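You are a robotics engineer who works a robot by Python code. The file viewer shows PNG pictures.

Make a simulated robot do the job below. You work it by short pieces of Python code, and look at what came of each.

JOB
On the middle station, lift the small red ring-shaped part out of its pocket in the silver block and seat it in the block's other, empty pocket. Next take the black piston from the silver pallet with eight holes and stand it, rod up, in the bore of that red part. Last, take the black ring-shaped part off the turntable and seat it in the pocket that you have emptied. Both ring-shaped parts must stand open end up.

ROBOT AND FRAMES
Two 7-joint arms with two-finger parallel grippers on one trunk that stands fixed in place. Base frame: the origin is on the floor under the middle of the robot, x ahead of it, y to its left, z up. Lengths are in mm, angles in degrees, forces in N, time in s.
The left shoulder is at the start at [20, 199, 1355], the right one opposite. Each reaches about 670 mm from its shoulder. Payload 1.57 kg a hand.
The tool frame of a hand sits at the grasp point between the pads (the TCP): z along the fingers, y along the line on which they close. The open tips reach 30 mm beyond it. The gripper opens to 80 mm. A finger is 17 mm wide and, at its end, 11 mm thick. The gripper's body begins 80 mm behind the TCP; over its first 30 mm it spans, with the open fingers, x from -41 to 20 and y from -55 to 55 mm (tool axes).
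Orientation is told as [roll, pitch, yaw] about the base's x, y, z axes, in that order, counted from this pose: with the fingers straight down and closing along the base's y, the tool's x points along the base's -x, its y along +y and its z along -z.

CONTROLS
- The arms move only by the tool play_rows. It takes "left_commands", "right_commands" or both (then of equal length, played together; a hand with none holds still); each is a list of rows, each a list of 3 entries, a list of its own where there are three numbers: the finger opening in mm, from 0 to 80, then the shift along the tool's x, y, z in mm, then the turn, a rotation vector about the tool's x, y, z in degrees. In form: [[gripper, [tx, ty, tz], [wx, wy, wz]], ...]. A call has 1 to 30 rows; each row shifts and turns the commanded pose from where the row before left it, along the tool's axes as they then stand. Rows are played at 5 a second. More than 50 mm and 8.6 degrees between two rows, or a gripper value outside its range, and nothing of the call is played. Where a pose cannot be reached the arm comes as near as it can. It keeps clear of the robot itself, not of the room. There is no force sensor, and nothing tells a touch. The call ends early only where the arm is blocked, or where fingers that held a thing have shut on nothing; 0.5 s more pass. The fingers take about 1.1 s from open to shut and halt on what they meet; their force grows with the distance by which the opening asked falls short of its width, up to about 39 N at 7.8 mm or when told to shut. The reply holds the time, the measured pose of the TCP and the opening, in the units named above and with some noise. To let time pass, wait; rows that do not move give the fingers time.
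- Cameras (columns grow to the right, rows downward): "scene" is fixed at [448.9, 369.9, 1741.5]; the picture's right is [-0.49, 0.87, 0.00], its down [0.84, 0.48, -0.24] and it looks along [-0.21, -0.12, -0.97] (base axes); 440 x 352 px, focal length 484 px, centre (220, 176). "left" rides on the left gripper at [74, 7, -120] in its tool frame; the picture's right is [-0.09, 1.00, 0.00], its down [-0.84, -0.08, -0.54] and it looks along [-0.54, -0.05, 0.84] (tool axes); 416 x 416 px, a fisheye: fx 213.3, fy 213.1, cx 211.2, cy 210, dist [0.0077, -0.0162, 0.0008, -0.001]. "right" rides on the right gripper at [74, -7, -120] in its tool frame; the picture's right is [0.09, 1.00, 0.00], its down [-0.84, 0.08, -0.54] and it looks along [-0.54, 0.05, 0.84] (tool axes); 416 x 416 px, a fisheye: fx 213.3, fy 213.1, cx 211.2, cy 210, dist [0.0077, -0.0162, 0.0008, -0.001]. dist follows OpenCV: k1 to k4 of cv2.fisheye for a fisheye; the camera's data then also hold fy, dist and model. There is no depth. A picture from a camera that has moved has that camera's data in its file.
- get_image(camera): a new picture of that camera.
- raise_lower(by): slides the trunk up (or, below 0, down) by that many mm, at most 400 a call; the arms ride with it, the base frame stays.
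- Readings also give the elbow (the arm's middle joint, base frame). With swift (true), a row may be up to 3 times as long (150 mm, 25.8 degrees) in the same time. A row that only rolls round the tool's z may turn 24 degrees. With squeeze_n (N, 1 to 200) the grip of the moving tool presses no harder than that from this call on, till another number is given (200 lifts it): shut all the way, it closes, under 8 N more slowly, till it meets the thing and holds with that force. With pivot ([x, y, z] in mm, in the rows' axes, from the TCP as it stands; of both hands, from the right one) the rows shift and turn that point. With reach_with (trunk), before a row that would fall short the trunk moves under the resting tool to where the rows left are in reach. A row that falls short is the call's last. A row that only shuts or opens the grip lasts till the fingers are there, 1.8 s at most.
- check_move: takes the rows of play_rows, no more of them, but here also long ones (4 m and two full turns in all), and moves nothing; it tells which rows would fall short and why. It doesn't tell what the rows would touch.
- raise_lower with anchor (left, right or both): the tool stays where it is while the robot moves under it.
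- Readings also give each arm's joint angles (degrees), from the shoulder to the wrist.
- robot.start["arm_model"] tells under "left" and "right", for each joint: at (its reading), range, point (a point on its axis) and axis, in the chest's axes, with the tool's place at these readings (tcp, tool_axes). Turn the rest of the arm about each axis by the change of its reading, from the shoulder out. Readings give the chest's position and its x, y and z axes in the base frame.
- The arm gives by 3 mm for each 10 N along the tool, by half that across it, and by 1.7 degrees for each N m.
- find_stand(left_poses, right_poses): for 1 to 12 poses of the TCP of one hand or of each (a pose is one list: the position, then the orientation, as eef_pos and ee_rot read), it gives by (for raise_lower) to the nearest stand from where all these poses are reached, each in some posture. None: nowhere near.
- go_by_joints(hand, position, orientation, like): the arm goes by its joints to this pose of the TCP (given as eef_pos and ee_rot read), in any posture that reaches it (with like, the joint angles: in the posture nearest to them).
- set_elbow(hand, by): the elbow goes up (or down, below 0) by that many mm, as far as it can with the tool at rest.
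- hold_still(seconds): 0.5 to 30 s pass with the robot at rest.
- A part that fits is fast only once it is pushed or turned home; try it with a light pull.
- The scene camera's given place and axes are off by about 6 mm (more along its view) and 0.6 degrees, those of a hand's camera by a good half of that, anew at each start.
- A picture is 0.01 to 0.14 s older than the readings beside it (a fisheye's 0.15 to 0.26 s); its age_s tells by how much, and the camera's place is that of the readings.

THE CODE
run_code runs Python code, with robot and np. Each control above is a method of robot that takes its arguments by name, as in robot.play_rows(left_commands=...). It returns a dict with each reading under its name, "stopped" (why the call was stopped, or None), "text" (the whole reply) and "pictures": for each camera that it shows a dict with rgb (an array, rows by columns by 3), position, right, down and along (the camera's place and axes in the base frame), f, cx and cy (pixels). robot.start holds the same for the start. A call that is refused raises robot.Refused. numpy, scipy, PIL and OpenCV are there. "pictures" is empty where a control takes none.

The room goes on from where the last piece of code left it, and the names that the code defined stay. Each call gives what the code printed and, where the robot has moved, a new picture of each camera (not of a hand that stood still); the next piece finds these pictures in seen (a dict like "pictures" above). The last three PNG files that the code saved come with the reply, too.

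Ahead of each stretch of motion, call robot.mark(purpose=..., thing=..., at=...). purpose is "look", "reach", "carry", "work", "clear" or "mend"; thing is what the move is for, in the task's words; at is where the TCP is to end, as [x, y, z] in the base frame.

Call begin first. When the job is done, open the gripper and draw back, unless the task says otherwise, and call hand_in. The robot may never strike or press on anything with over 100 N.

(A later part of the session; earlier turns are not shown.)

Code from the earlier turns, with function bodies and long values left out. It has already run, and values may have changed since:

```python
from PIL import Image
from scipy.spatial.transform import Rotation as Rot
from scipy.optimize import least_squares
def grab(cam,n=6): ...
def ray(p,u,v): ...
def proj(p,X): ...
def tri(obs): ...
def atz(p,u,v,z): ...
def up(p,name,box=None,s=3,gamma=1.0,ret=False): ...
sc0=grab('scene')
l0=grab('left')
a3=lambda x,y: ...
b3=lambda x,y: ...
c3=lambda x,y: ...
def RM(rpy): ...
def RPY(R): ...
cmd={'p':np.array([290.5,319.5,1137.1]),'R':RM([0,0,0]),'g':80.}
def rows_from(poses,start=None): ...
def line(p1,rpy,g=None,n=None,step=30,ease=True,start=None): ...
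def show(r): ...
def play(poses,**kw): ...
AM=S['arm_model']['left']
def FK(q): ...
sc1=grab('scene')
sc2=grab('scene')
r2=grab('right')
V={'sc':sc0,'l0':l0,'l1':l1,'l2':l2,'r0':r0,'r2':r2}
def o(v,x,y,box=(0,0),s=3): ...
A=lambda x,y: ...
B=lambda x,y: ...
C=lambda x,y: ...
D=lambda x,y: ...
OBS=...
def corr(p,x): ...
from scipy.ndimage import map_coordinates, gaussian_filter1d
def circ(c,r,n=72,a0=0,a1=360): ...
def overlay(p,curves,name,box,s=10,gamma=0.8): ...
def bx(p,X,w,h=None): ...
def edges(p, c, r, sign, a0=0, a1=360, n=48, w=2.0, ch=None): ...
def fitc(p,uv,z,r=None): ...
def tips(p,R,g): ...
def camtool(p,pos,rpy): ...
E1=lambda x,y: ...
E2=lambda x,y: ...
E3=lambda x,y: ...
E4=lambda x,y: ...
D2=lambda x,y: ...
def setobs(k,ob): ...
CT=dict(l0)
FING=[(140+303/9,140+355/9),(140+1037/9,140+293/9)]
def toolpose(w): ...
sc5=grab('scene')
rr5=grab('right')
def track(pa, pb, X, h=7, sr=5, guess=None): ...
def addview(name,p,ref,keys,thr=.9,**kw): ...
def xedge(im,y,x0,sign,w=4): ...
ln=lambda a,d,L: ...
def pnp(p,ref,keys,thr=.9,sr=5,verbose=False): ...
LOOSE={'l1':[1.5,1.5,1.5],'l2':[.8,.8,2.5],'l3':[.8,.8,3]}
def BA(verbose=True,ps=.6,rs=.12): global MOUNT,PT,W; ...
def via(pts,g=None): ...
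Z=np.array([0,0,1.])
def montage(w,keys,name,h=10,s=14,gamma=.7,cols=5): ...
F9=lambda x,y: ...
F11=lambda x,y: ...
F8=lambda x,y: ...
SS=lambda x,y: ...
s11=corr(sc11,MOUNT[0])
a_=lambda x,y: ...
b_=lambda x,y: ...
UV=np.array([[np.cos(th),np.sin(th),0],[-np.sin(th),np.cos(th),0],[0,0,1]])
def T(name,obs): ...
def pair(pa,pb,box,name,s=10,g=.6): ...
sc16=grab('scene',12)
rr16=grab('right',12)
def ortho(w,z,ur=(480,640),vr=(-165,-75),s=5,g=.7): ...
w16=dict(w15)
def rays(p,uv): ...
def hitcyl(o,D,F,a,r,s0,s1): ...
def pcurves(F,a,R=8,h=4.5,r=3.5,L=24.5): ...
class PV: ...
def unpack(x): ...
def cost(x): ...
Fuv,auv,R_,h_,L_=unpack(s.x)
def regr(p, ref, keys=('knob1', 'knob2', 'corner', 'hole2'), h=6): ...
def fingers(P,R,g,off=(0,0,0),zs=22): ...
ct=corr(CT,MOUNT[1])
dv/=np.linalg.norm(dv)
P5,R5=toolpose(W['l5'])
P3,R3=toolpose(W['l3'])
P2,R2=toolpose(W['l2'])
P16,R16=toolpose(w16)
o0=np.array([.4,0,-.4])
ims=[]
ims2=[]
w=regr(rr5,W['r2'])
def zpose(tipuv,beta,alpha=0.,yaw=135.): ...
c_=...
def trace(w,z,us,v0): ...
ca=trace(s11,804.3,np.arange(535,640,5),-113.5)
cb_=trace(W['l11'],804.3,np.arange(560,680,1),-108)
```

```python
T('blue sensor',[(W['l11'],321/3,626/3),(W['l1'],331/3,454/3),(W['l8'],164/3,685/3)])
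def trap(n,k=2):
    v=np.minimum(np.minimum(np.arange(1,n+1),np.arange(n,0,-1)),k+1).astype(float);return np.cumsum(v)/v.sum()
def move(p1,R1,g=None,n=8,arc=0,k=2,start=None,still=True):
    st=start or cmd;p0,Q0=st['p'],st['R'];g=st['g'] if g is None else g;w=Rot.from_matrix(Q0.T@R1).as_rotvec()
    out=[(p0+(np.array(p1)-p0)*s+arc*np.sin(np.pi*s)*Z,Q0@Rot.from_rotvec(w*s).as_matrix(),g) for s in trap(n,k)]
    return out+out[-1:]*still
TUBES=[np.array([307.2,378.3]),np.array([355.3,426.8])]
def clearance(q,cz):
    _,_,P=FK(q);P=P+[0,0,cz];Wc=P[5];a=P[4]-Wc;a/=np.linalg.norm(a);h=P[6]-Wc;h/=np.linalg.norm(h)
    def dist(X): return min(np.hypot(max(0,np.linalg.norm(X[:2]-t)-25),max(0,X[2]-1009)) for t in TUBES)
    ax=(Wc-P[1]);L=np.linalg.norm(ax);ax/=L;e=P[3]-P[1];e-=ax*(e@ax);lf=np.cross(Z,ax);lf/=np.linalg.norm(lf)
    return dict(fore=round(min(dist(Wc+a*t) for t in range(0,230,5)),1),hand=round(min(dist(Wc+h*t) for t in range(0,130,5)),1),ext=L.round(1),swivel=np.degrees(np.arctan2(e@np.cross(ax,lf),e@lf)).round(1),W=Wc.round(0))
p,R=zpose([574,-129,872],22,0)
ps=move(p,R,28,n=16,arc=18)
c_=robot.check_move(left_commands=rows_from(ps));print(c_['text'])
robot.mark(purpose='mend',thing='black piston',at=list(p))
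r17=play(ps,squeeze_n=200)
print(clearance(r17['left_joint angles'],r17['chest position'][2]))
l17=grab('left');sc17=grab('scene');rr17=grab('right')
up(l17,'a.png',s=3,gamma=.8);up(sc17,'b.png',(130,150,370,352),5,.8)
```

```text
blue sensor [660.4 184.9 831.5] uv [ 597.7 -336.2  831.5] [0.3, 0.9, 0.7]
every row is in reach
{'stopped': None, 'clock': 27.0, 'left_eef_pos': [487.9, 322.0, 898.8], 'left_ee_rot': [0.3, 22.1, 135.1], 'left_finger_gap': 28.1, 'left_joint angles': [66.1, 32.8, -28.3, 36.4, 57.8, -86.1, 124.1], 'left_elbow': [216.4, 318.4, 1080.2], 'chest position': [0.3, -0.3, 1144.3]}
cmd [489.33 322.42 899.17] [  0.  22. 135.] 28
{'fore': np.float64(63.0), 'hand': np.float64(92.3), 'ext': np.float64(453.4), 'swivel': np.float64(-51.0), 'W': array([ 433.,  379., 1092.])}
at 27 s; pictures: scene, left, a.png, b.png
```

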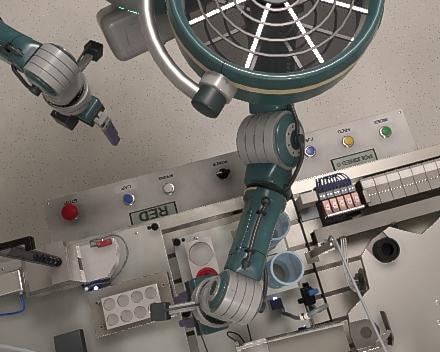

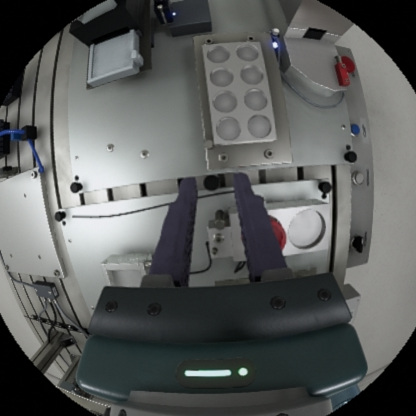

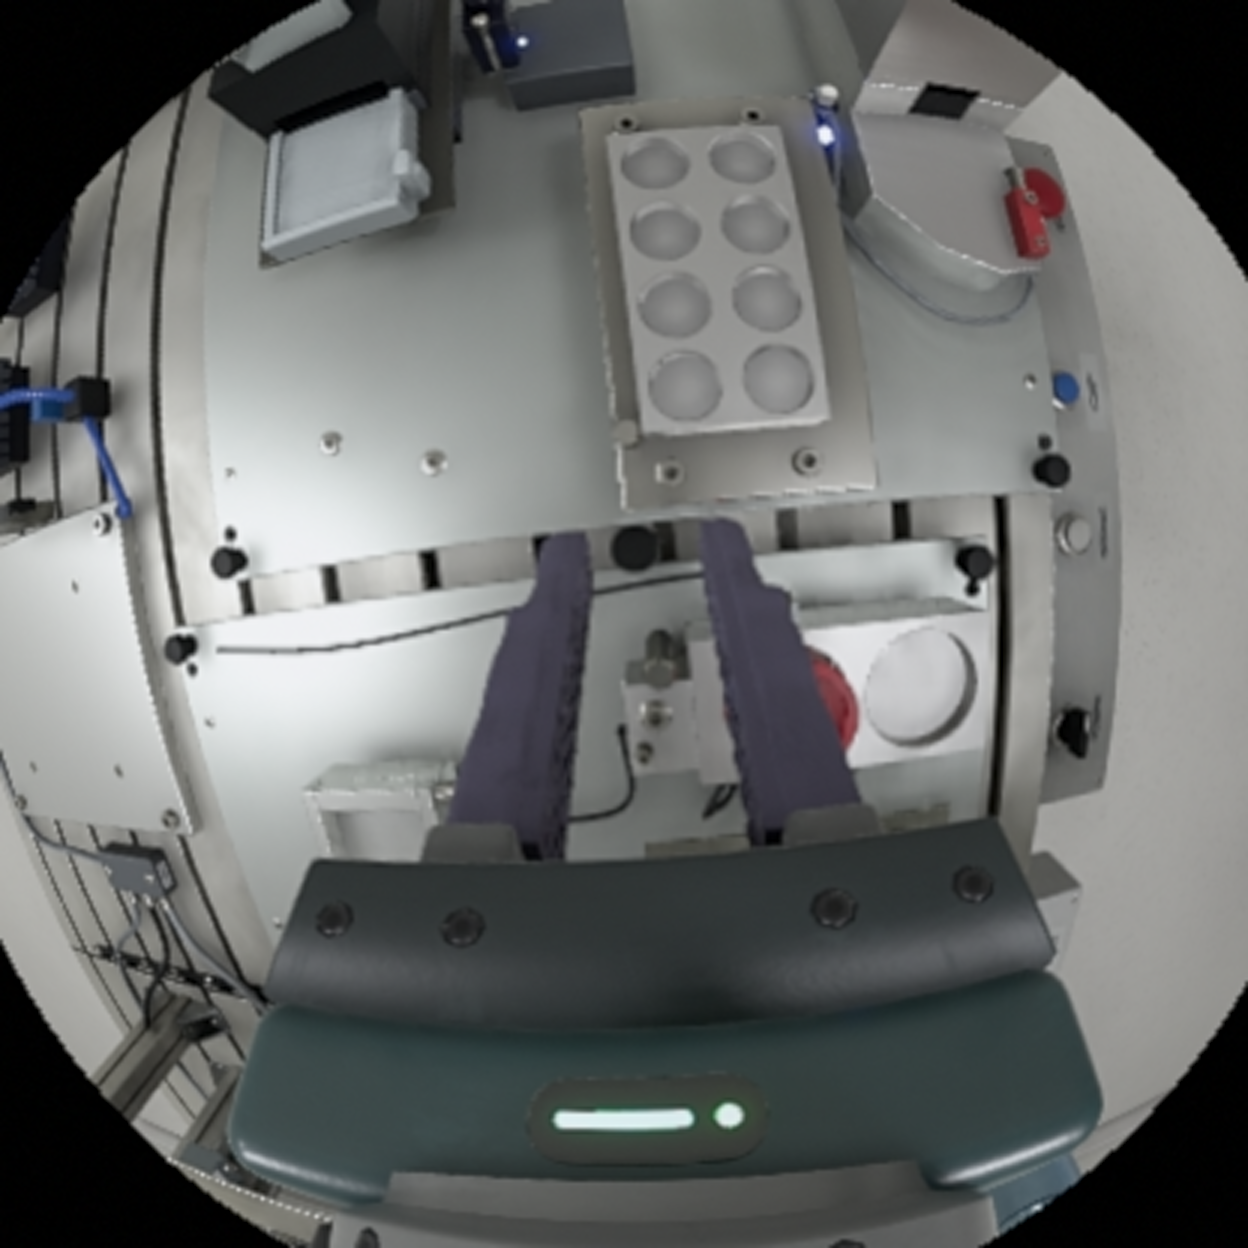

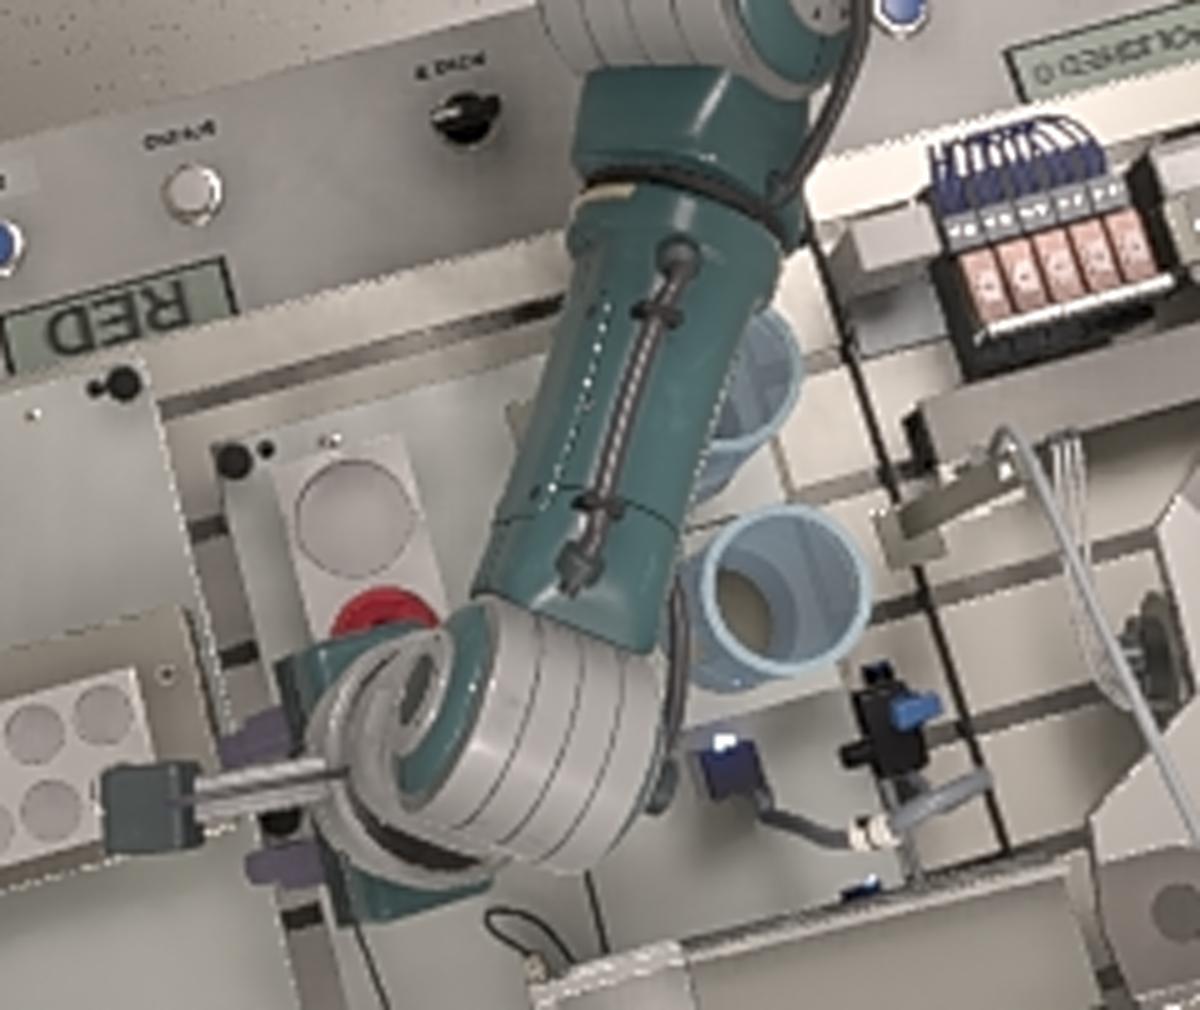

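```python
lo,hi=np.array(AM['range']).T
def IK(p,R,cz,sw,q0):
    def f(q):
        t,Q,P=FK(q);ax=P[5]-P[1];ax/=np.linalg.norm(ax);e=P[3]-P[1];e-=ax*(e@ax);lf=np.cross(Z,ax);lf/=np.linalg.norm(lf)
        s=np.degrees(np.arctan2(e@np.cross(ax,lf),e@lf))
        return np.r_[t+[0,0,cz]-p,3*Rot.from_matrix(Q.T@R).as_rotvec(degrees=True),((s-sw+180)%360-180)*.5]
    s=least_squares(f,np.clip(q0,lo+.1,hi-.1),bounds=(lo,hi));return s.x,s.cost
q17=np.array(r17['left_joint angles']);t17,Q17,_=FK(q17);print(t17+[0,0,1144.3])
for cz,dz in [(1144.3,0),(1094.3,-70),(1104.3,-70)]:
    q=q17
    for sw in [-51,-25,0,15,30,45,55,65,80]:
        q,c_=IK(t17+[0,0,1144.3+dz],Q17,cz,sw,q);print(cz,sw,q.round(0),round(c_,2),{k:(float(v) if np.ndim(v)==0 else v) for k,v in clearance(q,cz).items()},(FK(q)[2][3][2]+cz).round())
w17=corr(l17,MOUNT[1])
m17=montage(w17,['knob1','knob2','hole1','hole2','corner','corner2','led2','pscrew','screw','post','h8','pcorner','cap'],'a.png',h=14,s=10)
up(l17,'b.png',(185,160,245,210),20,.5)
```

```text
[487.76198283 322.17734726 897.87726949]
1144.3 -51 [ 66.  33. -28.  36.  58. -86. 124.] 0.0 {'fore': 63.0, 'hand': 92.3, 'ext': 453.4, 'swivel': -51.0, 'W': array([ 433.,  379., 1092.])} 1081.0
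1144.3 -25 [ 73.  39. -57.  36.  82. -78. 127.] 0.0 {'fore': 79.4, 'hand': 92.3, 'ext': 453.4, 'swivel': -25.0, 'W': array([ 433.,  379., 1092.])} 1098.0
1144.3 0 [ 82.  41. -87.  36. 106. -70. 126.] 0.0 {'fore': 94.0, 'hand': 92.3, 'ext': 453.4, 'swivel': -0.0, 'W': array([ 433.,  379., 1092.])} 1117.0
1144.3 15 [  88.   40. -105.   36.  121.  -66.  124.] 0.0 {'fore': 99.2, 'hand': 92.3, 'ext': 453.4, 'swivel': 15.0, 'W': array([ 433.,  379., 1092.])} 1129.0
1144.3 30 [  93.   39. -123.   36.  137.  -62.  121.] 0.0 {'fore': 102.4, 'hand': 92.3, 'ext': 453.4, 'swivel': 30.0, 'W': array([ 433.,  379., 1092.])} 1141.0
1144.3 45 [  97.   36. -139.   36.  153.  -59.  116.] 0.0 {'fore': 104.6, 'hand': 92.3, 'ext': 453.4, 'swivel': 45.0, 'W': array([ 433.,  379., 1092.])} 1150.0
1144.3 55 [  99.   34. -147.   36.  161.  -59.  114.] 1.1 {'fore': 105.4, 'hand': 92.5, 'ext': 453.9, 'swivel': 52.1, 'W': array([ 433.,  379., 1092.])} 1153.0
1144.3 65 [  97.   33. -147.   33.  162.  -60.  113.] 20.11 {'fore': 105.6, 'hand': 93.2, 'ext': 455.8, 'swivel': 52.7, 'W': array([ 435.,  380., 1092.])} 1149.0
1144.3 80 [  95.   31. -147.   28.  164.  -63.  112.] 91.96 {'fore': 105.8, 'hand': 94.6, 'ext': 459.1, 'swivel': 53.9, 'W': array([ 438.,  381., 1092.])} 1141.0
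1094.3 -51 [ 65.  32. -28.  33.  58. -83. 122.] 0.0 {'fore': 4.9, 'hand': 67.5, 'ext': 456.1, 'swivel': -51.0, 'W': array([ 433.,  379., 1022.])} 1026.0
1094.3 -25 [ 71.  37. -56.  33.  82. -76. 124.] 0.0 {'fore': 16.5, 'hand': 67.5, 'ext': 456.1, 'swivel': -25.0, 'W': array([ 433.,  379., 1022.])} 1040.0
1094.3 0 [ 79.  39. -86.  33. 106. -68. 124.] 0.0 {'fore': 28.9, 'hand': 67.5, 'ext': 456.1, 'swivel': -0.0, 'W': array([ 433.,  379., 1022.])} 1057.0
1094.3 15 [  84.   39. -103.   33.  121.  -64.  122.] 0.0 {'fore': 36.4, 'hand': 67.5, 'ext': 456.1, 'swivel': 15.0, 'W': array([ 433.,  379., 1022.])} 1067.0
1094.3 30 [  89.   37. -121.   33.  137.  -61.  119.] 0.0 {'fore': 43.6, 'hand': 67.5, 'ext': 456.1, 'swivel': 30.0, 'W': array([ 433.,  379., 1022.])} 1077.0
1094.3 45 [  93.   35. -137.   33.  153.  -58.  115.] 0.0 {'fore': 50.0, 'hand': 67.5, 'ext': 456.1, 'swivel': 45.0, 'W': array([ 433.,  379., 1022.])} 1085.0
1094.3 55 [  94.   33. -147.   33.  164.  -58.  112.] 0.13 {'fore': 53.0, 'hand': 67.6, 'ext': 456.3, 'swivel': 54.0, 'W': array([ 433.,  379., 1022.])} 1088.0
1094.3 65 [  94.   32. -147.   31.  164.  -58.  111.] 14.63 {'fore': 53.2, 'hand': 68.4, 'ext': 457.2, 'swivel': 54.3, 'W': array([ 434.,  379., 1023.])} 1086.0
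1094.3 80 [  93.   32. -147.   30.  164.  -59.  112.] 82.57 {'fore': 53.4, 'hand': 69.5, 'ext': 457.7, 'swivel': 54.5, 'W': array([ 435.,  378., 1023.])} 1085.0
1104.3 -51 [ 65.  31. -28.  30.  58. -81. 120.] 0.0 {'fore': 10.1, 'hand': 67.5, 'ext': 457.8, 'swivel': -51.0, 'W': array([ 433.,  379., 1022.])} 1035.0
1104.3 -25 [ 70.  36. -56.  30.  82. -74. 123.] 0.0 {'fore': 20.0, 'hand': 67.5, 'ext': 457.8, 'swivel': -25.0, 'W': array([ 433.,  379., 1022.])} 1047.0
1104.3 0 [ 77.  38. -85.  30. 106. -68. 122.] 0.0 {'fore': 31.3, 'hand': 67.5, 'ext': 457.8, 'swivel': -0.0, 'W': array([ 433.,  379., 1022.])} 1062.0
1104.3 15 [  82.   37. -102.   30.  122.  -64.  120.] 0.0 {'fore': 38.2, 'hand': 67.5, 'ext': 457.8, 'swivel': 15.0, 'W': array([ 433.,  379., 1022.])} 1071.0
1104.3 30 [  87.   36. -120.   30.  137.  -61.  117.] 0.0 {'fore': 44.8, 'hand': 67.5, 'ext': 457.8, 'swivel': 30.0, 'W': array([ 433.,  379., 1022.])} 1079.0
1104.3 45 [  90.   34. -136.   30.  154.  -59.  113.] 0.0 {'fore': 50.8, 'hand': 67.5, 'ext': 457.8, 'swivel': 45.0, 'W': array([ 433.,  379., 1022.])} 1086.0
1104.3 55 [  92.   32. -146.   30.  164.  -58.  111.] 0.11 {'fore': 53.6, 'hand': 67.6, 'ext': 457.7, 'swivel': 54.1, 'W': array([ 433.,  379., 1023.])} 1090.0
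1104.3 65 [  93.   32. -147.   32.  164.  -57.  111.] 14.28 {'fore': 54.7, 'hand': 68.1, 'ext': 456.8, 'swivel': 54.6, 'W': array([ 433.,  377., 1023.])} 1092.0
1104.3 80 [  93.   32. -147.   31.  164.  -57.  111.] 80.95 {'fore': 55.6, 'hand': 69.1, 'ext': 457.1, 'swivel': 54.8, 'W': array([ 433.,  377., 1023.])} 1092.0
at 27 s; pictures: a.png, b.png
```

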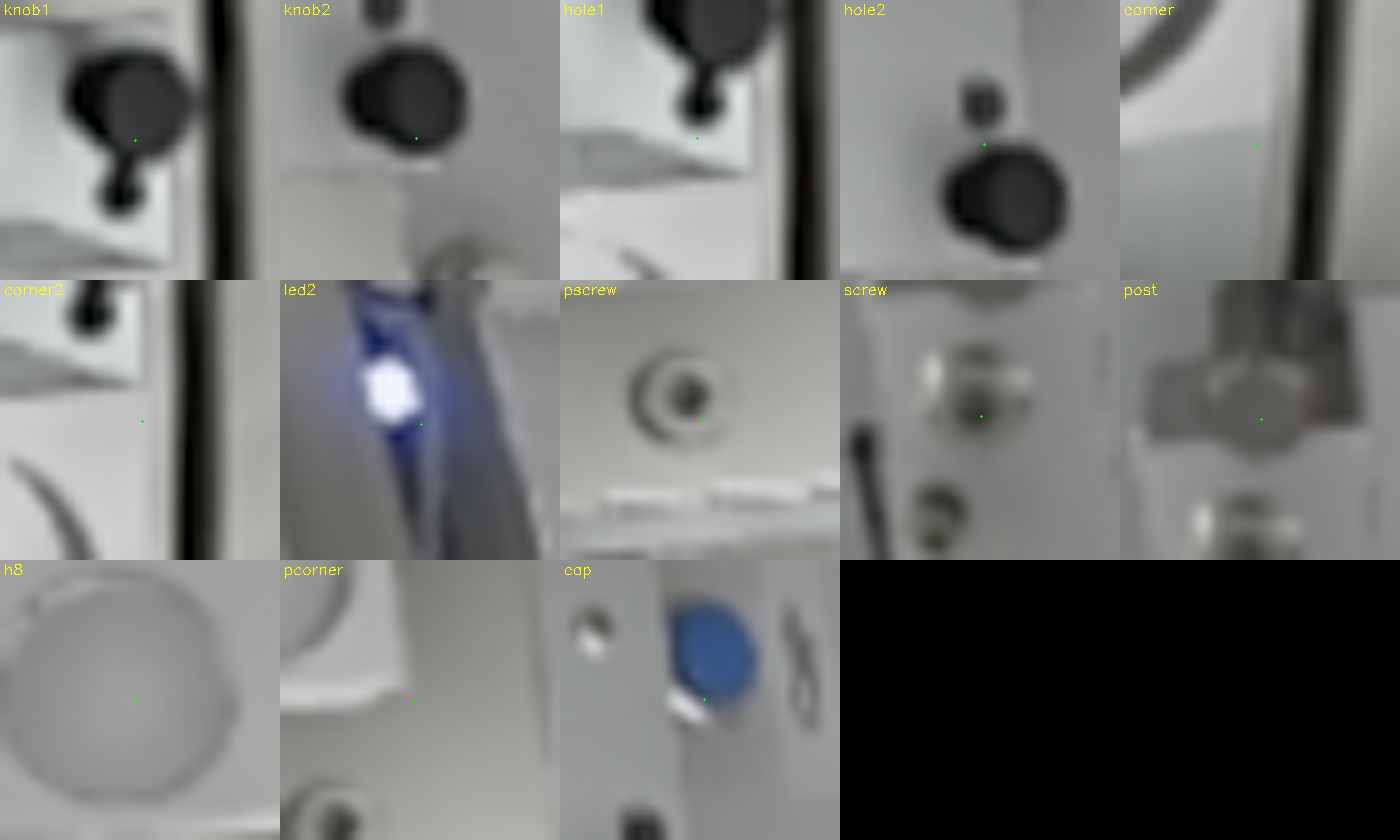

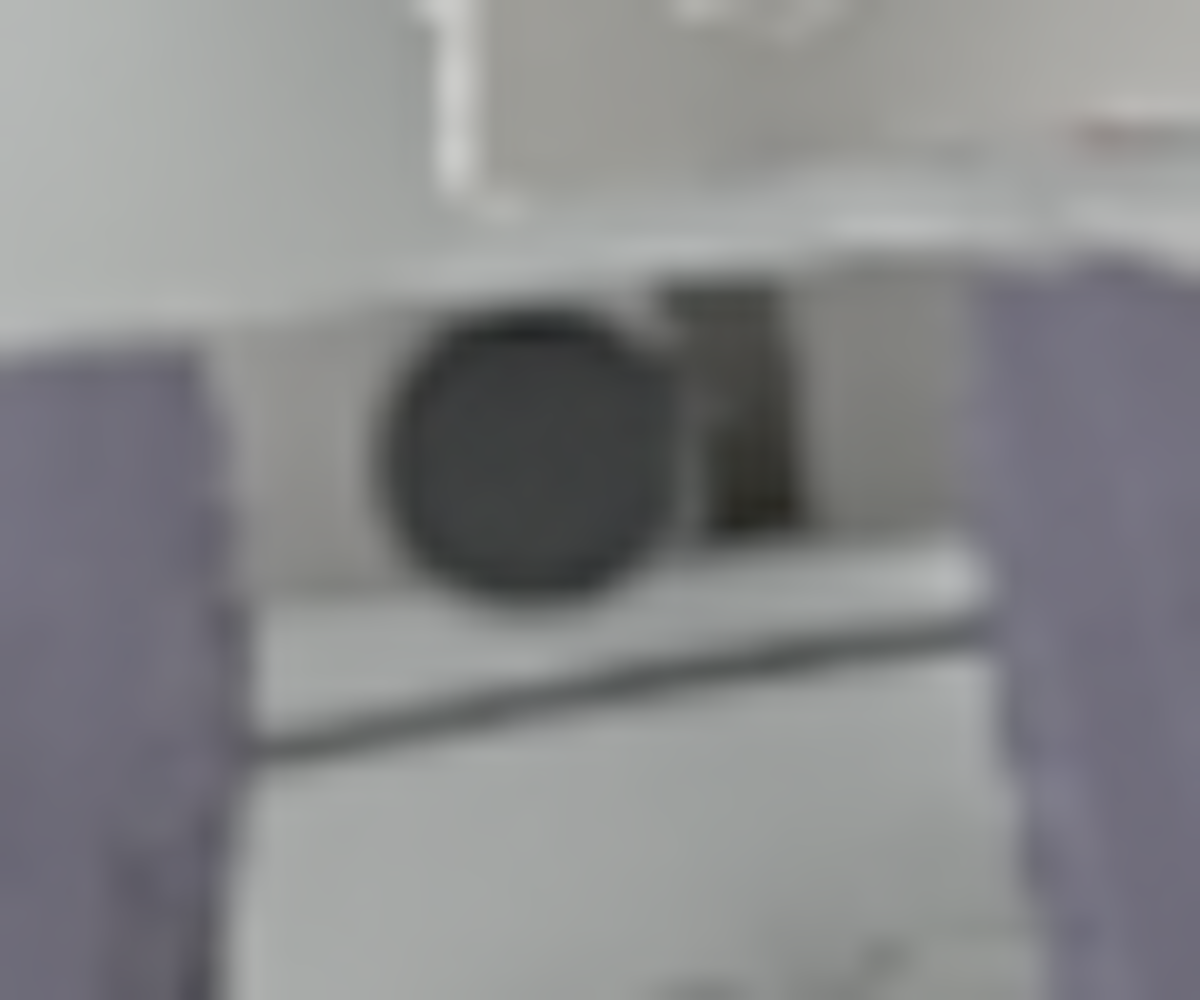

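```python
V['l17']=l17;LOOSE['l17']=[3,3,3]
for x,y in [(142,104),(421,100),(701,106),(982,104),(1272,125),(143,387),(390,390),(687,397),(975,410),(1259,405),(117,688),(411,686),(712,653)]:
    k,u,v=m17(x,y);setobs(k,('l17',u,v))
robot.mark(purpose='mend',thing='black piston',at=list(cmd['p']))
r18=robot.set_elbow(hand='left',by=68);show(r18);print(r18['text'][-300:])
print(clearance(r18['left_joint angles'],r18['chest position'][2]))
import inspect
ROTL={'l17':.6}
def BA(verbose=True,ps=.6,rs=.12):
    global W,PT,MOUNT
    vs=list(V);ks=list(OBS)
    X0=np.array([PT[k] if k in PT else tri([(V[v],a,b) for v,a,b in OBS[k]])[0] for k in ks])
    mi={'s':0,'l':1,'r':2}
    sig=np.r_[[4,4,7,.4,.4,.4],[2,2,3.5,.3,.3,.3]*2,np.concatenate([LOOSE.get(v,[ps]*3)+[ROTL.get(v,rs)]*3 for v in vs]),[1.5,1,1]]
    n=len(sig)
    def cams(x): return {v:corr(V[v],x[6*mi[v[0]]:6*mi[v[0]]+6]+x[18+6*i:24+6*i]*(v!='sc')) for i,v in enumerate(vs)}
    byv={v:(np.array([j for j,k in enumerate(ks) for ob in OBS[k] if ob[0]==v]),np.array([ob[1:] for k in ks for ob in OBS[k] if ob[0]==v])) for v in vs}
    same=[(ks.index(a),ks.index(b)) for a,b in [('corner','corner2'),('s1','s2'),('s2','s3'),('s3','s4'),('hole1','hole2'),('knob1','knob2')]]
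    def res(x):
        c=cams(x);X=x[n:].reshape(-1,3);out=[x[:n]/sig]
        for v in vs: out.append(((proj(c[v],X[byv[v][0]])-byv[v][1])/0.3).ravel())
        fx,fh,fz=x[n-3:n]+[8,31.7,29.5]
        out.append(((proj(corr(CT,x[6:12]),[[fx,-fh,fz],[fx,fh,fz]])-FING)/0.3).ravel())
        out.append([(X[a,2]-X[b,2])/.4 for a,b in same])
        return np.concatenate(out)
    s=least_squares(res,np.r_[np.zeros(n),X0.ravel()],loss='soft_l1',f_scale=2)
    W=cams(s.x);PT=dict(zip(ks,s.x[n:].reshape(-1,3)));MOUNT=s.x[:18].reshape(3,6)
    if verbose:
        print(MOUNT.round(2),dict(zip(vs,s.x[18:n-3].reshape(-1,6).round(2).tolist())),s.x[n-3:n])
        for k in ks: print(k,PT[k].round(1),[float(np.linalg.norm(proj(W[v],PT[k])[0]-[a,b]).round(1)) for v,a,b in OBS[k]])
BA()
def state(w):
    P,R=toolpose(w);print('tip uv',(UV@(P+R@[.4,0,29.3])).round(2),'y axis uv',np.degrees(UV@R[:,1]).round(2)[1:],'rpy',RPY(R).round(2));return P,R
state(W['l17'])
Image.fromarray(np.hstack([ortho(w,804.3,(520,630),(-150,-100),9,.8) for w in (W['l17'],corr(sc16,MOUNT[0]),W['l11'])])).save('a.png')
sc18=grab('scene');up(sc18,'b.png',(130,150,370,352),5,.8)
```

```text
{'stopped': None, 'clock': 29.8, 'left_eef_pos': [488.0, 321.1, 898.4], 'left_ee_rot': [0.0, 22.1, 134.9], 'left_finger_gap': 28.1, 'left_joint angles': [93.6, 38.9, -123.3, 37.7, 136.6, -61.1, 121.4], 'left_elbow': [219.3, 332.8, 1143.8], 'chest position': [0.3, -0.3, 1144.0]}
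ight_ee_rot: [0.1, 0.0, -0.1]
right_finger_gap: 79.8
right_joint angles: [76.4, 7.9, -78.7, 96.7, 77.4, -100.7, 86.2]
right_elbow: [254.5, -203.9, 1092.6]
trunk travel left (down, up): [-520.0, 720.0]
chest position: [0.3, -0.3, 1144.0]
chest axes: [[1.0, 0.0, 0.0], [0.0, 1.0, 0.0], [0.0, 0.0, 1.0]]
{'fore': np.float64(102.8), 'hand': np.float64(92.7), 'ext': np.float64(452.3), 'swivel': np.float64(30.4), 'W': array([ 432.,  378., 1093.])}
[[-4.47 -4.38  4.    0.39 -0.05 -0.26]
 [-2.42  0.14 -1.88  0.   -0.27  0.14]
 [ 1.59  0.53  4.26 -0.43 -0.14 -0.15]] {'sc': [-0.0, 0.0, -0.0, -0.0, -0.0, -0.0], 'l0': [0.03, -0.01, -0.53, -0.1, 0.08, -0.1], 'l1': [0.48, 0.74, -1.21, 0.12, -0.08, 0.18], 'l2': [0.46, -1.5, 1.51, 0.1, 0.02, -0.06], 'r0': [0.28, 0.14, 0.14, -0.08, 0.01, 0.01], 'r2': [-0.14, -0.1, -0.03, 0.02, -0.04, -0.04], 'l3': [-0.73, 1.12, -0.39, -0.06, 0.01, -0.01], 'l5': [-0.05, -0.17, -0.03, 0.0, 0.03, 0.04], 'l7': [0.17, 0.2, 0.76, -0.07, 0.07, 0.09], 'l8': [-1.14, 0.91, -1.11, -0.01, 0.01, -0.07], 'l9': [0.18, -0.15, 0.24, 0.0, -0.1, -0.02], 'l11': [0.45, -0.89, 0.49, 0.07, -0.04, -0.02], 'l17': [3.01, -1.19, 0.51, -0.57, -0.73, 1.09]} [0.92851015 0.21985097 0.14146918]
bore [391.3 291.1 853.1] [0.1, 0.1, 0.3, 0.0, 0.1, 0.6, 0.2, 0.2]
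knob1 [393.8 239.  815. ] [0.2, 0.0, 0.5, 0.3, 0.2, 0.2, 0.3, 0.3, 0.4, 0.2, 0.4, 0.4, 0.5]
knob2 [389.9 186.4 815.2] [0.2, 0.6, 0.4, 0.3, 0.2, 1.0, 0.3, 0.2, 0.2, 0.2, 0.2, 0.3, 0.1]
hole1 [383.1 245.3 803.9] [0.2, 0.5, 0.4, 0.0, 0.1, 0.0, 0.2, 0.2, 0.2, 0.3, 0.3, 0.1]
hole2 [396.1 175.6 804. ] [0.3, 0.2, 0.7, 0.1, 0.2, 0.2, 0.3, 0.2]
led [394.6 446.1 848.8] [0.1, 0.2, 0.3, 0.2, 0.2, 0.3, 0.1, 0.3, 0.2, 0.3]
led2 [539.6 156.8 835.5] [0.3, 0.1, 0.2, 0.2, 0.3, 0.2, 0.3, 0.2, 0.3, 0.3, 0.1, 0.0]
screw [457.4 355.  842.4] [0.1, 1.0, 0.6, 0.1, 0.4, 0.4]
corner [355.3 290.3 839.6] [0.2, 0.4, 0.6, 0.1, 0.7, 0.3, 0.2, 0.5, 0.2, 0.7]
corner2 [390.4 255.1 839.4] [0.2, 0.2, 0.4, 0.2, 0.3, 1.0, 0.2, 0.4]
s1 [332.7 342.2 811.9] [0.2, 0.4, 0.2, 0.0, 0.2, 0.1, 0.1, 0.1, 0.2, 0.3]
s2 [355.3 364.9 811.9] [0.2, 0.8, 0.2, 0.3, 0.1, 0.2, 0.2, 0.2]
s3 [380.7 390.1 811.8] [0.4, 0.6, 0.3, 0.2, 0.2, 0.1, 0.1]
s4 [403.3 412.6 811.8] [0.2, 0.3, 0.3, 0.2, 0.2]
cap [358.8  81.3 698.8] [0.3, 0.4, 0.1, 0.4, 0.1, 0.0, 0.2]
stop [447.3  -6.6 717. ] [0.1, 0.2, 0.1, 0.2, 0.1]
eject [ 61.6 377.5 698.1] [0.1, 0.2, 0.1]
yellow [ -1.8 440.1 700.4] [0.2, 0.1, 0.2]
tube1 [ 307.3  378.6 1008.5] [0.1, 0.1, 0.1]
tube2 [ 355.4  427.1 1008.1] [0.4, 0.5]
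black [234.  566.2 922.4] [0.1, 0.3, 0.2]
pbase [496.5 250.3 855.8] [0.1, 0.1, 0.3, 0.1, 1.1, 0.2, 0.1, 0.1]
ptip [497.  250.4 875.6] [0.6, 0.3, 0.2, 0.1, 0.1]
pscrew [473.3 261.5 846.3] [0.2, 0.7, 0.1, 0.2, 0.2, 0.1, 0.3, 0.2]
post [467.5 341.  850.4] [0.5, 0.8, 0.3, 0.1, 0.4, 0.3, 0.5, 0.1, 0.5]
h8 [515.5 269.5 855.6] [0.4, 0.1, 0.1, 0.3, 0.1]
pcorner [477.9 249.4 856.5] [0.4, 0.3, 0.8, 0.4]
tip uv [ 571.38 -127.38  871.32] y axis uv [ 1.26 -0.27] rpy [ -0.29  21.52 133.63]
at 30 s; pictures: scene, a.png, b.png
```

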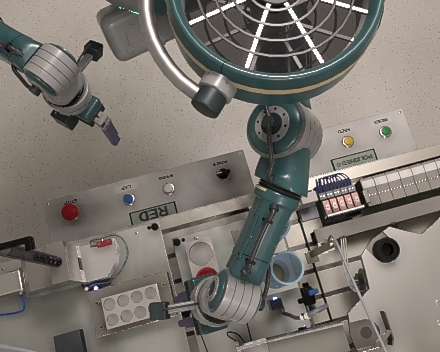

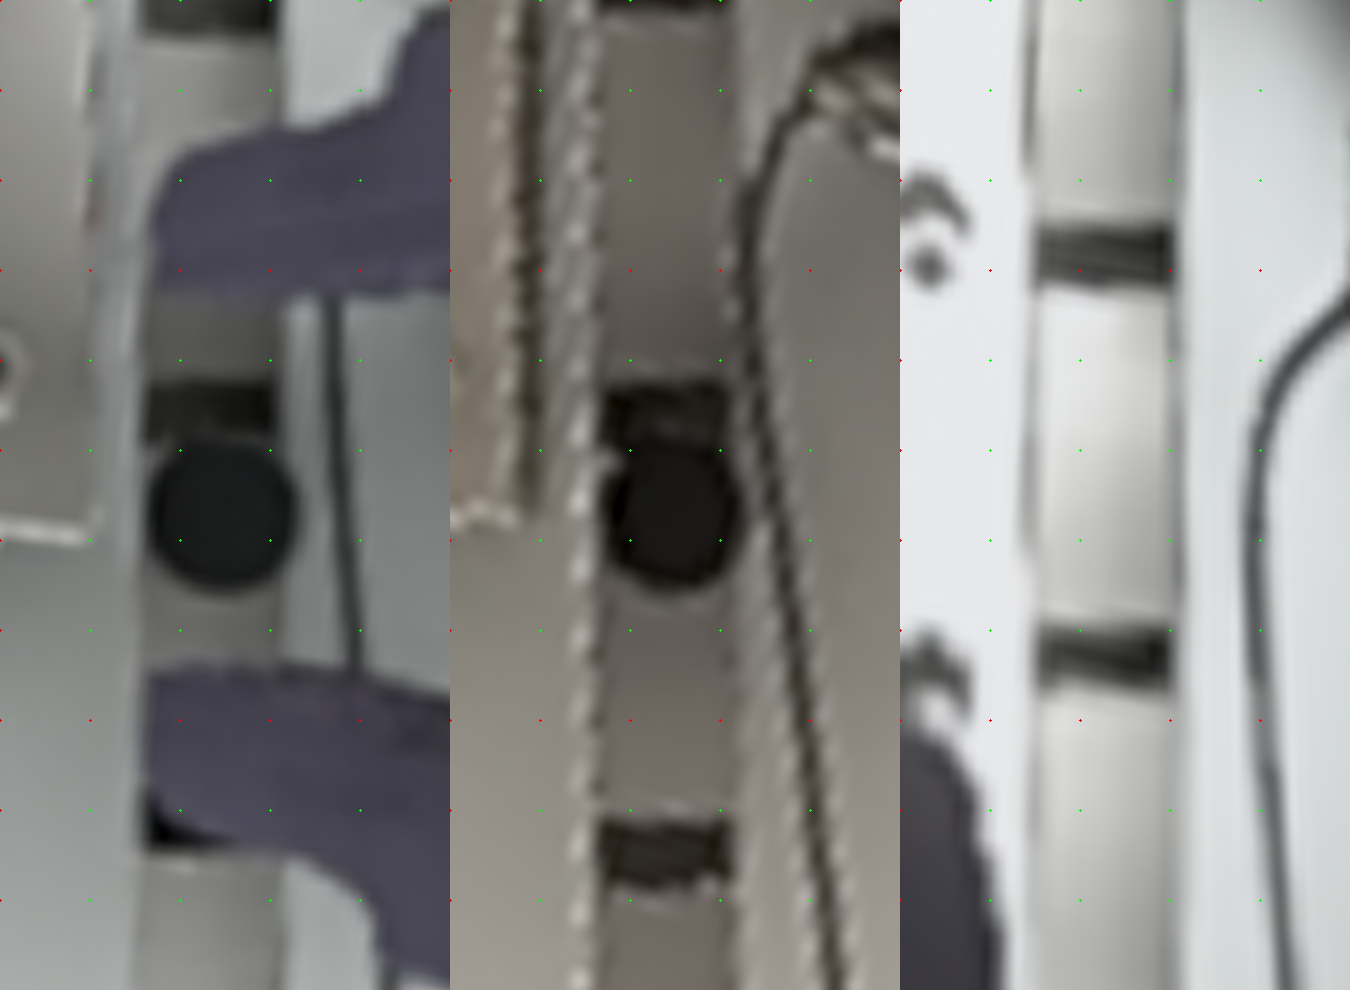

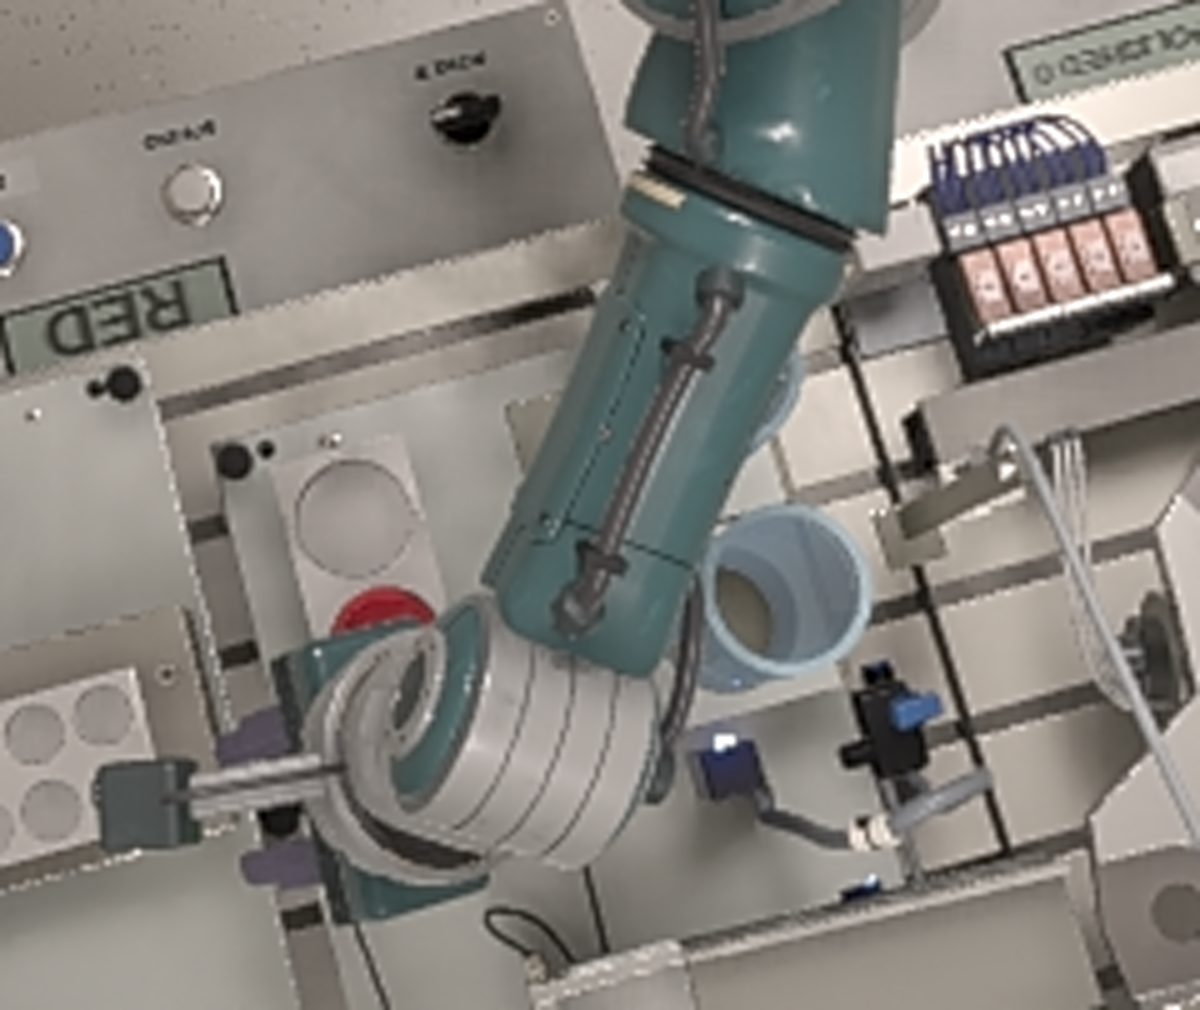

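```python
r19=robot.set_elbow(hand='left',by=12);show(r19)
print(clearance(r19['left_joint angles'],r19['chest position'][2]),clearance(r19['left_joint angles'],r19['chest position'][2]-70))
robot.hold_still(seconds=0.5)
l19=grab('left')
K17=['knob1','knob2','hole1','hole2','corner2','led2','pscrew','screw','post','h8','pcorner','cap']
def pnp(p,ref,keys,thr=.9,sr=5,verbose=False,rs=.25,h=7,init=None):
    pb=corr(p,MOUNT[1]) if init is None else {**init,'rgb':p['rgb']};X=[];U=[];kk=[]
    for k in keys:
        g=[x for x in OBS[k] if x[0]==ref]
        if not g: continue
        uu=proj(pb,PT[k])[0]
        if uu.min()<8 or uu.max()>408: continue
        u,q=track(W[ref],pb,PT[k],guess=np.array(g[0][1:]),sr=sr,h=h)
        if q>thr: X.append(PT[k]);U.append(u);kk.append(k)
    sig=np.array([1.5,1.5,1.5,rs,rs,rs])
    s=least_squares(lambda x:np.r_[x/sig,((proj(corr(pb,x),X)-U)/.3).ravel()],np.zeros(6),loss='soft_l1',f_scale=1.5)
    w=corr(pb,s.x);P,R=toolpose(w);print('pnp',len(X),'rms',(np.sqrt(np.mean(s.fun[6:]**2))*.3).round(2),P.round(2),RPY(R).round(2))
    if verbose: print(dict(zip(kk,np.linalg.norm(proj(w,X)-U,axis=1).round(1).tolist())))
    w['obs']=dict(zip(kk,U));return w
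w19=pnp(l19,'l17',K17,thr=.85,verbose=True);state(w19)
Image.fromarray(np.hstack([ortho(w19,804,(400,760),(-160,-90),3.5,.8),ortho(w19,804,(530,620),(-150,-100),14,.7)])).save('a.png')
```

```text
{'stopped': None, 'clock': 30.7, 'left_eef_pos': [488.2, 321.3, 898.6], 'left_ee_rot': [0.0, 22.2, 134.9], 'left_finger_gap': 28.1, 'left_joint angles': [97.3, 36.6, -136.4, 37.7, 149.3, -58.9, 117.9], 'left_elbow': [220.4, 328.6, 1149.0], 'chest position': [0.4, 0.5, 1143.1]}
{'fore': np.float64(105.3), 'hand': np.float64(93.3), 'ext': np.float64(452.3), 'swivel': np.float64(41.8), 'W': array([ 433.,  377., 1093.])} {'fore': np.float64(47.3), 'hand': np.float64(68.2), 'ext': np.float64(452.3), 'swivel': np.float64(41.8), 'W': array([ 433.,  377., 1023.])}
pnp 11 rms 0.22 [487.8  321.59 898.66] [ -0.18  21.96 134.98]
{'knob1': 0.3, 'knob2': 0.2, 'hole1': 0.1, 'hole2': 0.2, 'corner2': 0.5, 'led2': 0.3, 'pscrew': 0.3, 'post': 0.4, 'h8': 0.3, 'pcorner': 0.4, 'cap': 0.2}
tip uv [ 572.41 -128.85  871.63] y axis uv [-0.05 -0.17] rpy [ -0.18  21.96 134.98]
at 31 s; pictures: scene, a.png
```

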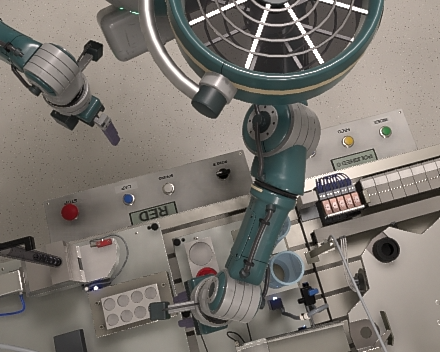

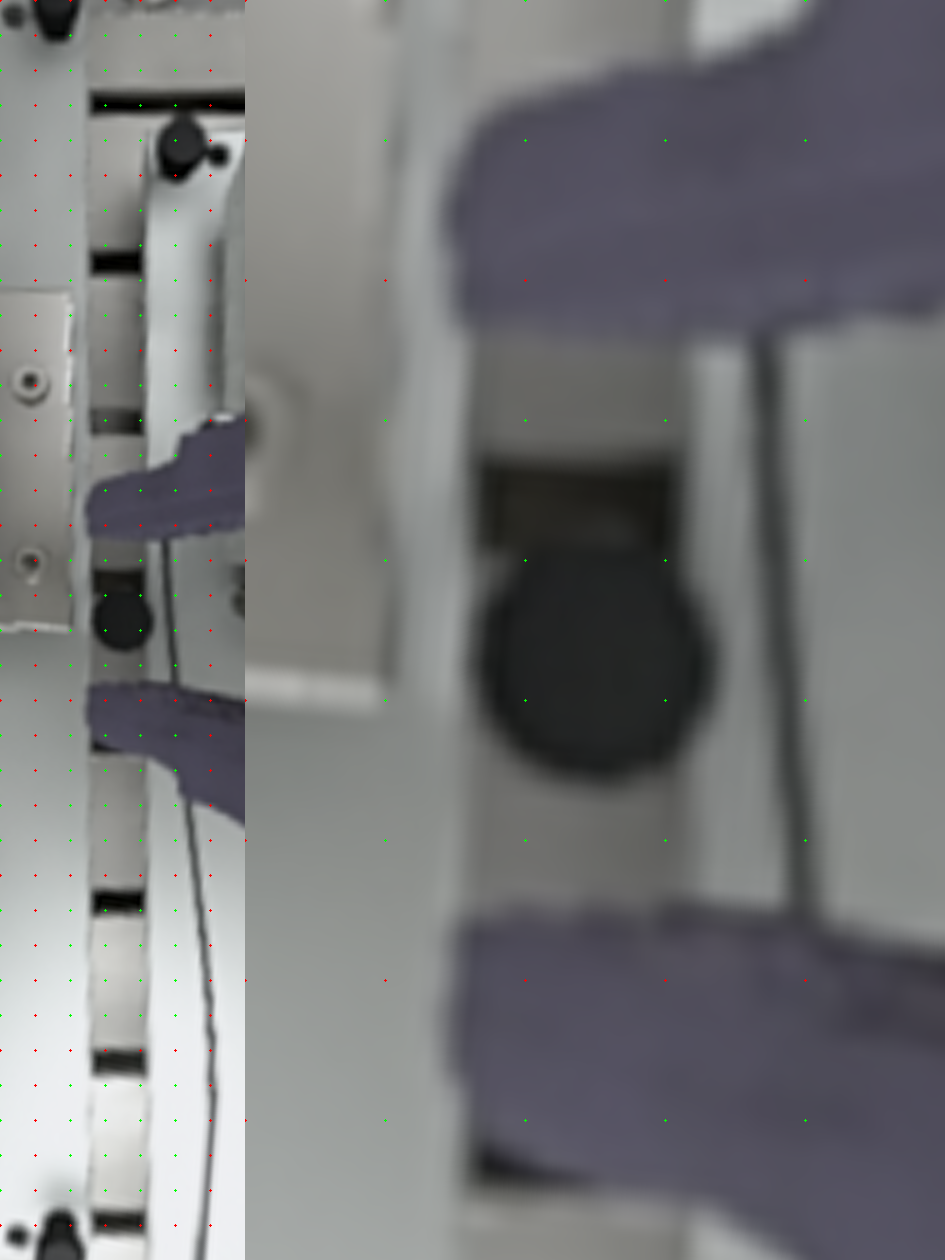

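```python
V['l19']=l19;LOOSE['l19']=[1.2]*3;W['l19']=w19
for k,u in w19['obs'].items(): setobs(k,('l19',*u))
robot.mark(purpose='mend',thing='black piston',at=list(cmd['p']-48*Z))
r20=robot.raise_lower(by=-48);show(r20);cmd['p'][2]-=48
print(clearance(r20['left_joint angles'],r20['chest position'][2]))
robot.hold_still(seconds=0.5)
l20=grab('left');sc20=grab('scene');rr20=grab('right')
w20=pnp(l20,'l17',K17,thr=.8,verbose=True);P20,R20=state(w20)
cur=pcurves(UV.T@Fuv,UV.T@auv,R_,h_,3.5,L_)
gl=[np.c_[np.linspace(520,640,60),np.full(60,v),np.full(60,804.)]@UV for v in (-134.1,-118.2)]
overlay(w20,cur[:2]+gl+[fingers(P20,R20,28,o0)],'a.png',(165,150,265,230),13,.6)
up(rr20,'b.png',(290,230,416,350),9,.7)
up(l20,'c.png',s=3,gamma=.8)
```

```text
{'stopped': None, 'clock': 32.4, 'left_eef_pos': [488.2, 321.7, 852.4], 'left_ee_rot': [0.1, 22.1, 134.9], 'left_finger_gap': 28.1, 'left_joint angles': [97.0, 36.3, -137.0, 37.3, 150.0, -58.8, 117.6], 'left_elbow': [224.6, 326.0, 1102.9], 'chest position': [-0.2, 0.7, 1097.1]}
{'fore': np.float64(65.4), 'hand': np.float64(75.4), 'ext': np.float64(452.7), 'swivel': np.float64(42.6), 'W': array([ 433.,  377., 1045.])}
pnp 9 rms 0.27 [487.92 321.39 850.14] [  0.01  21.77 135.11]
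{'knob2': 0.3, 'hole1': 0.2, 'hole2': 0.2, 'led2': 0.1, 'pscrew': 0.2, 'screw': 0.5, 'post': 0.5, 'h8': 0.3, 'pcorner': 0.7}
tip uv [ 572.28 -128.99  823.08] y axis uv [-0.1   0.01] rpy [  0.01  21.77 135.11]
at 33 s; pictures: scene, right, left, a.png, b.png, c.png
```

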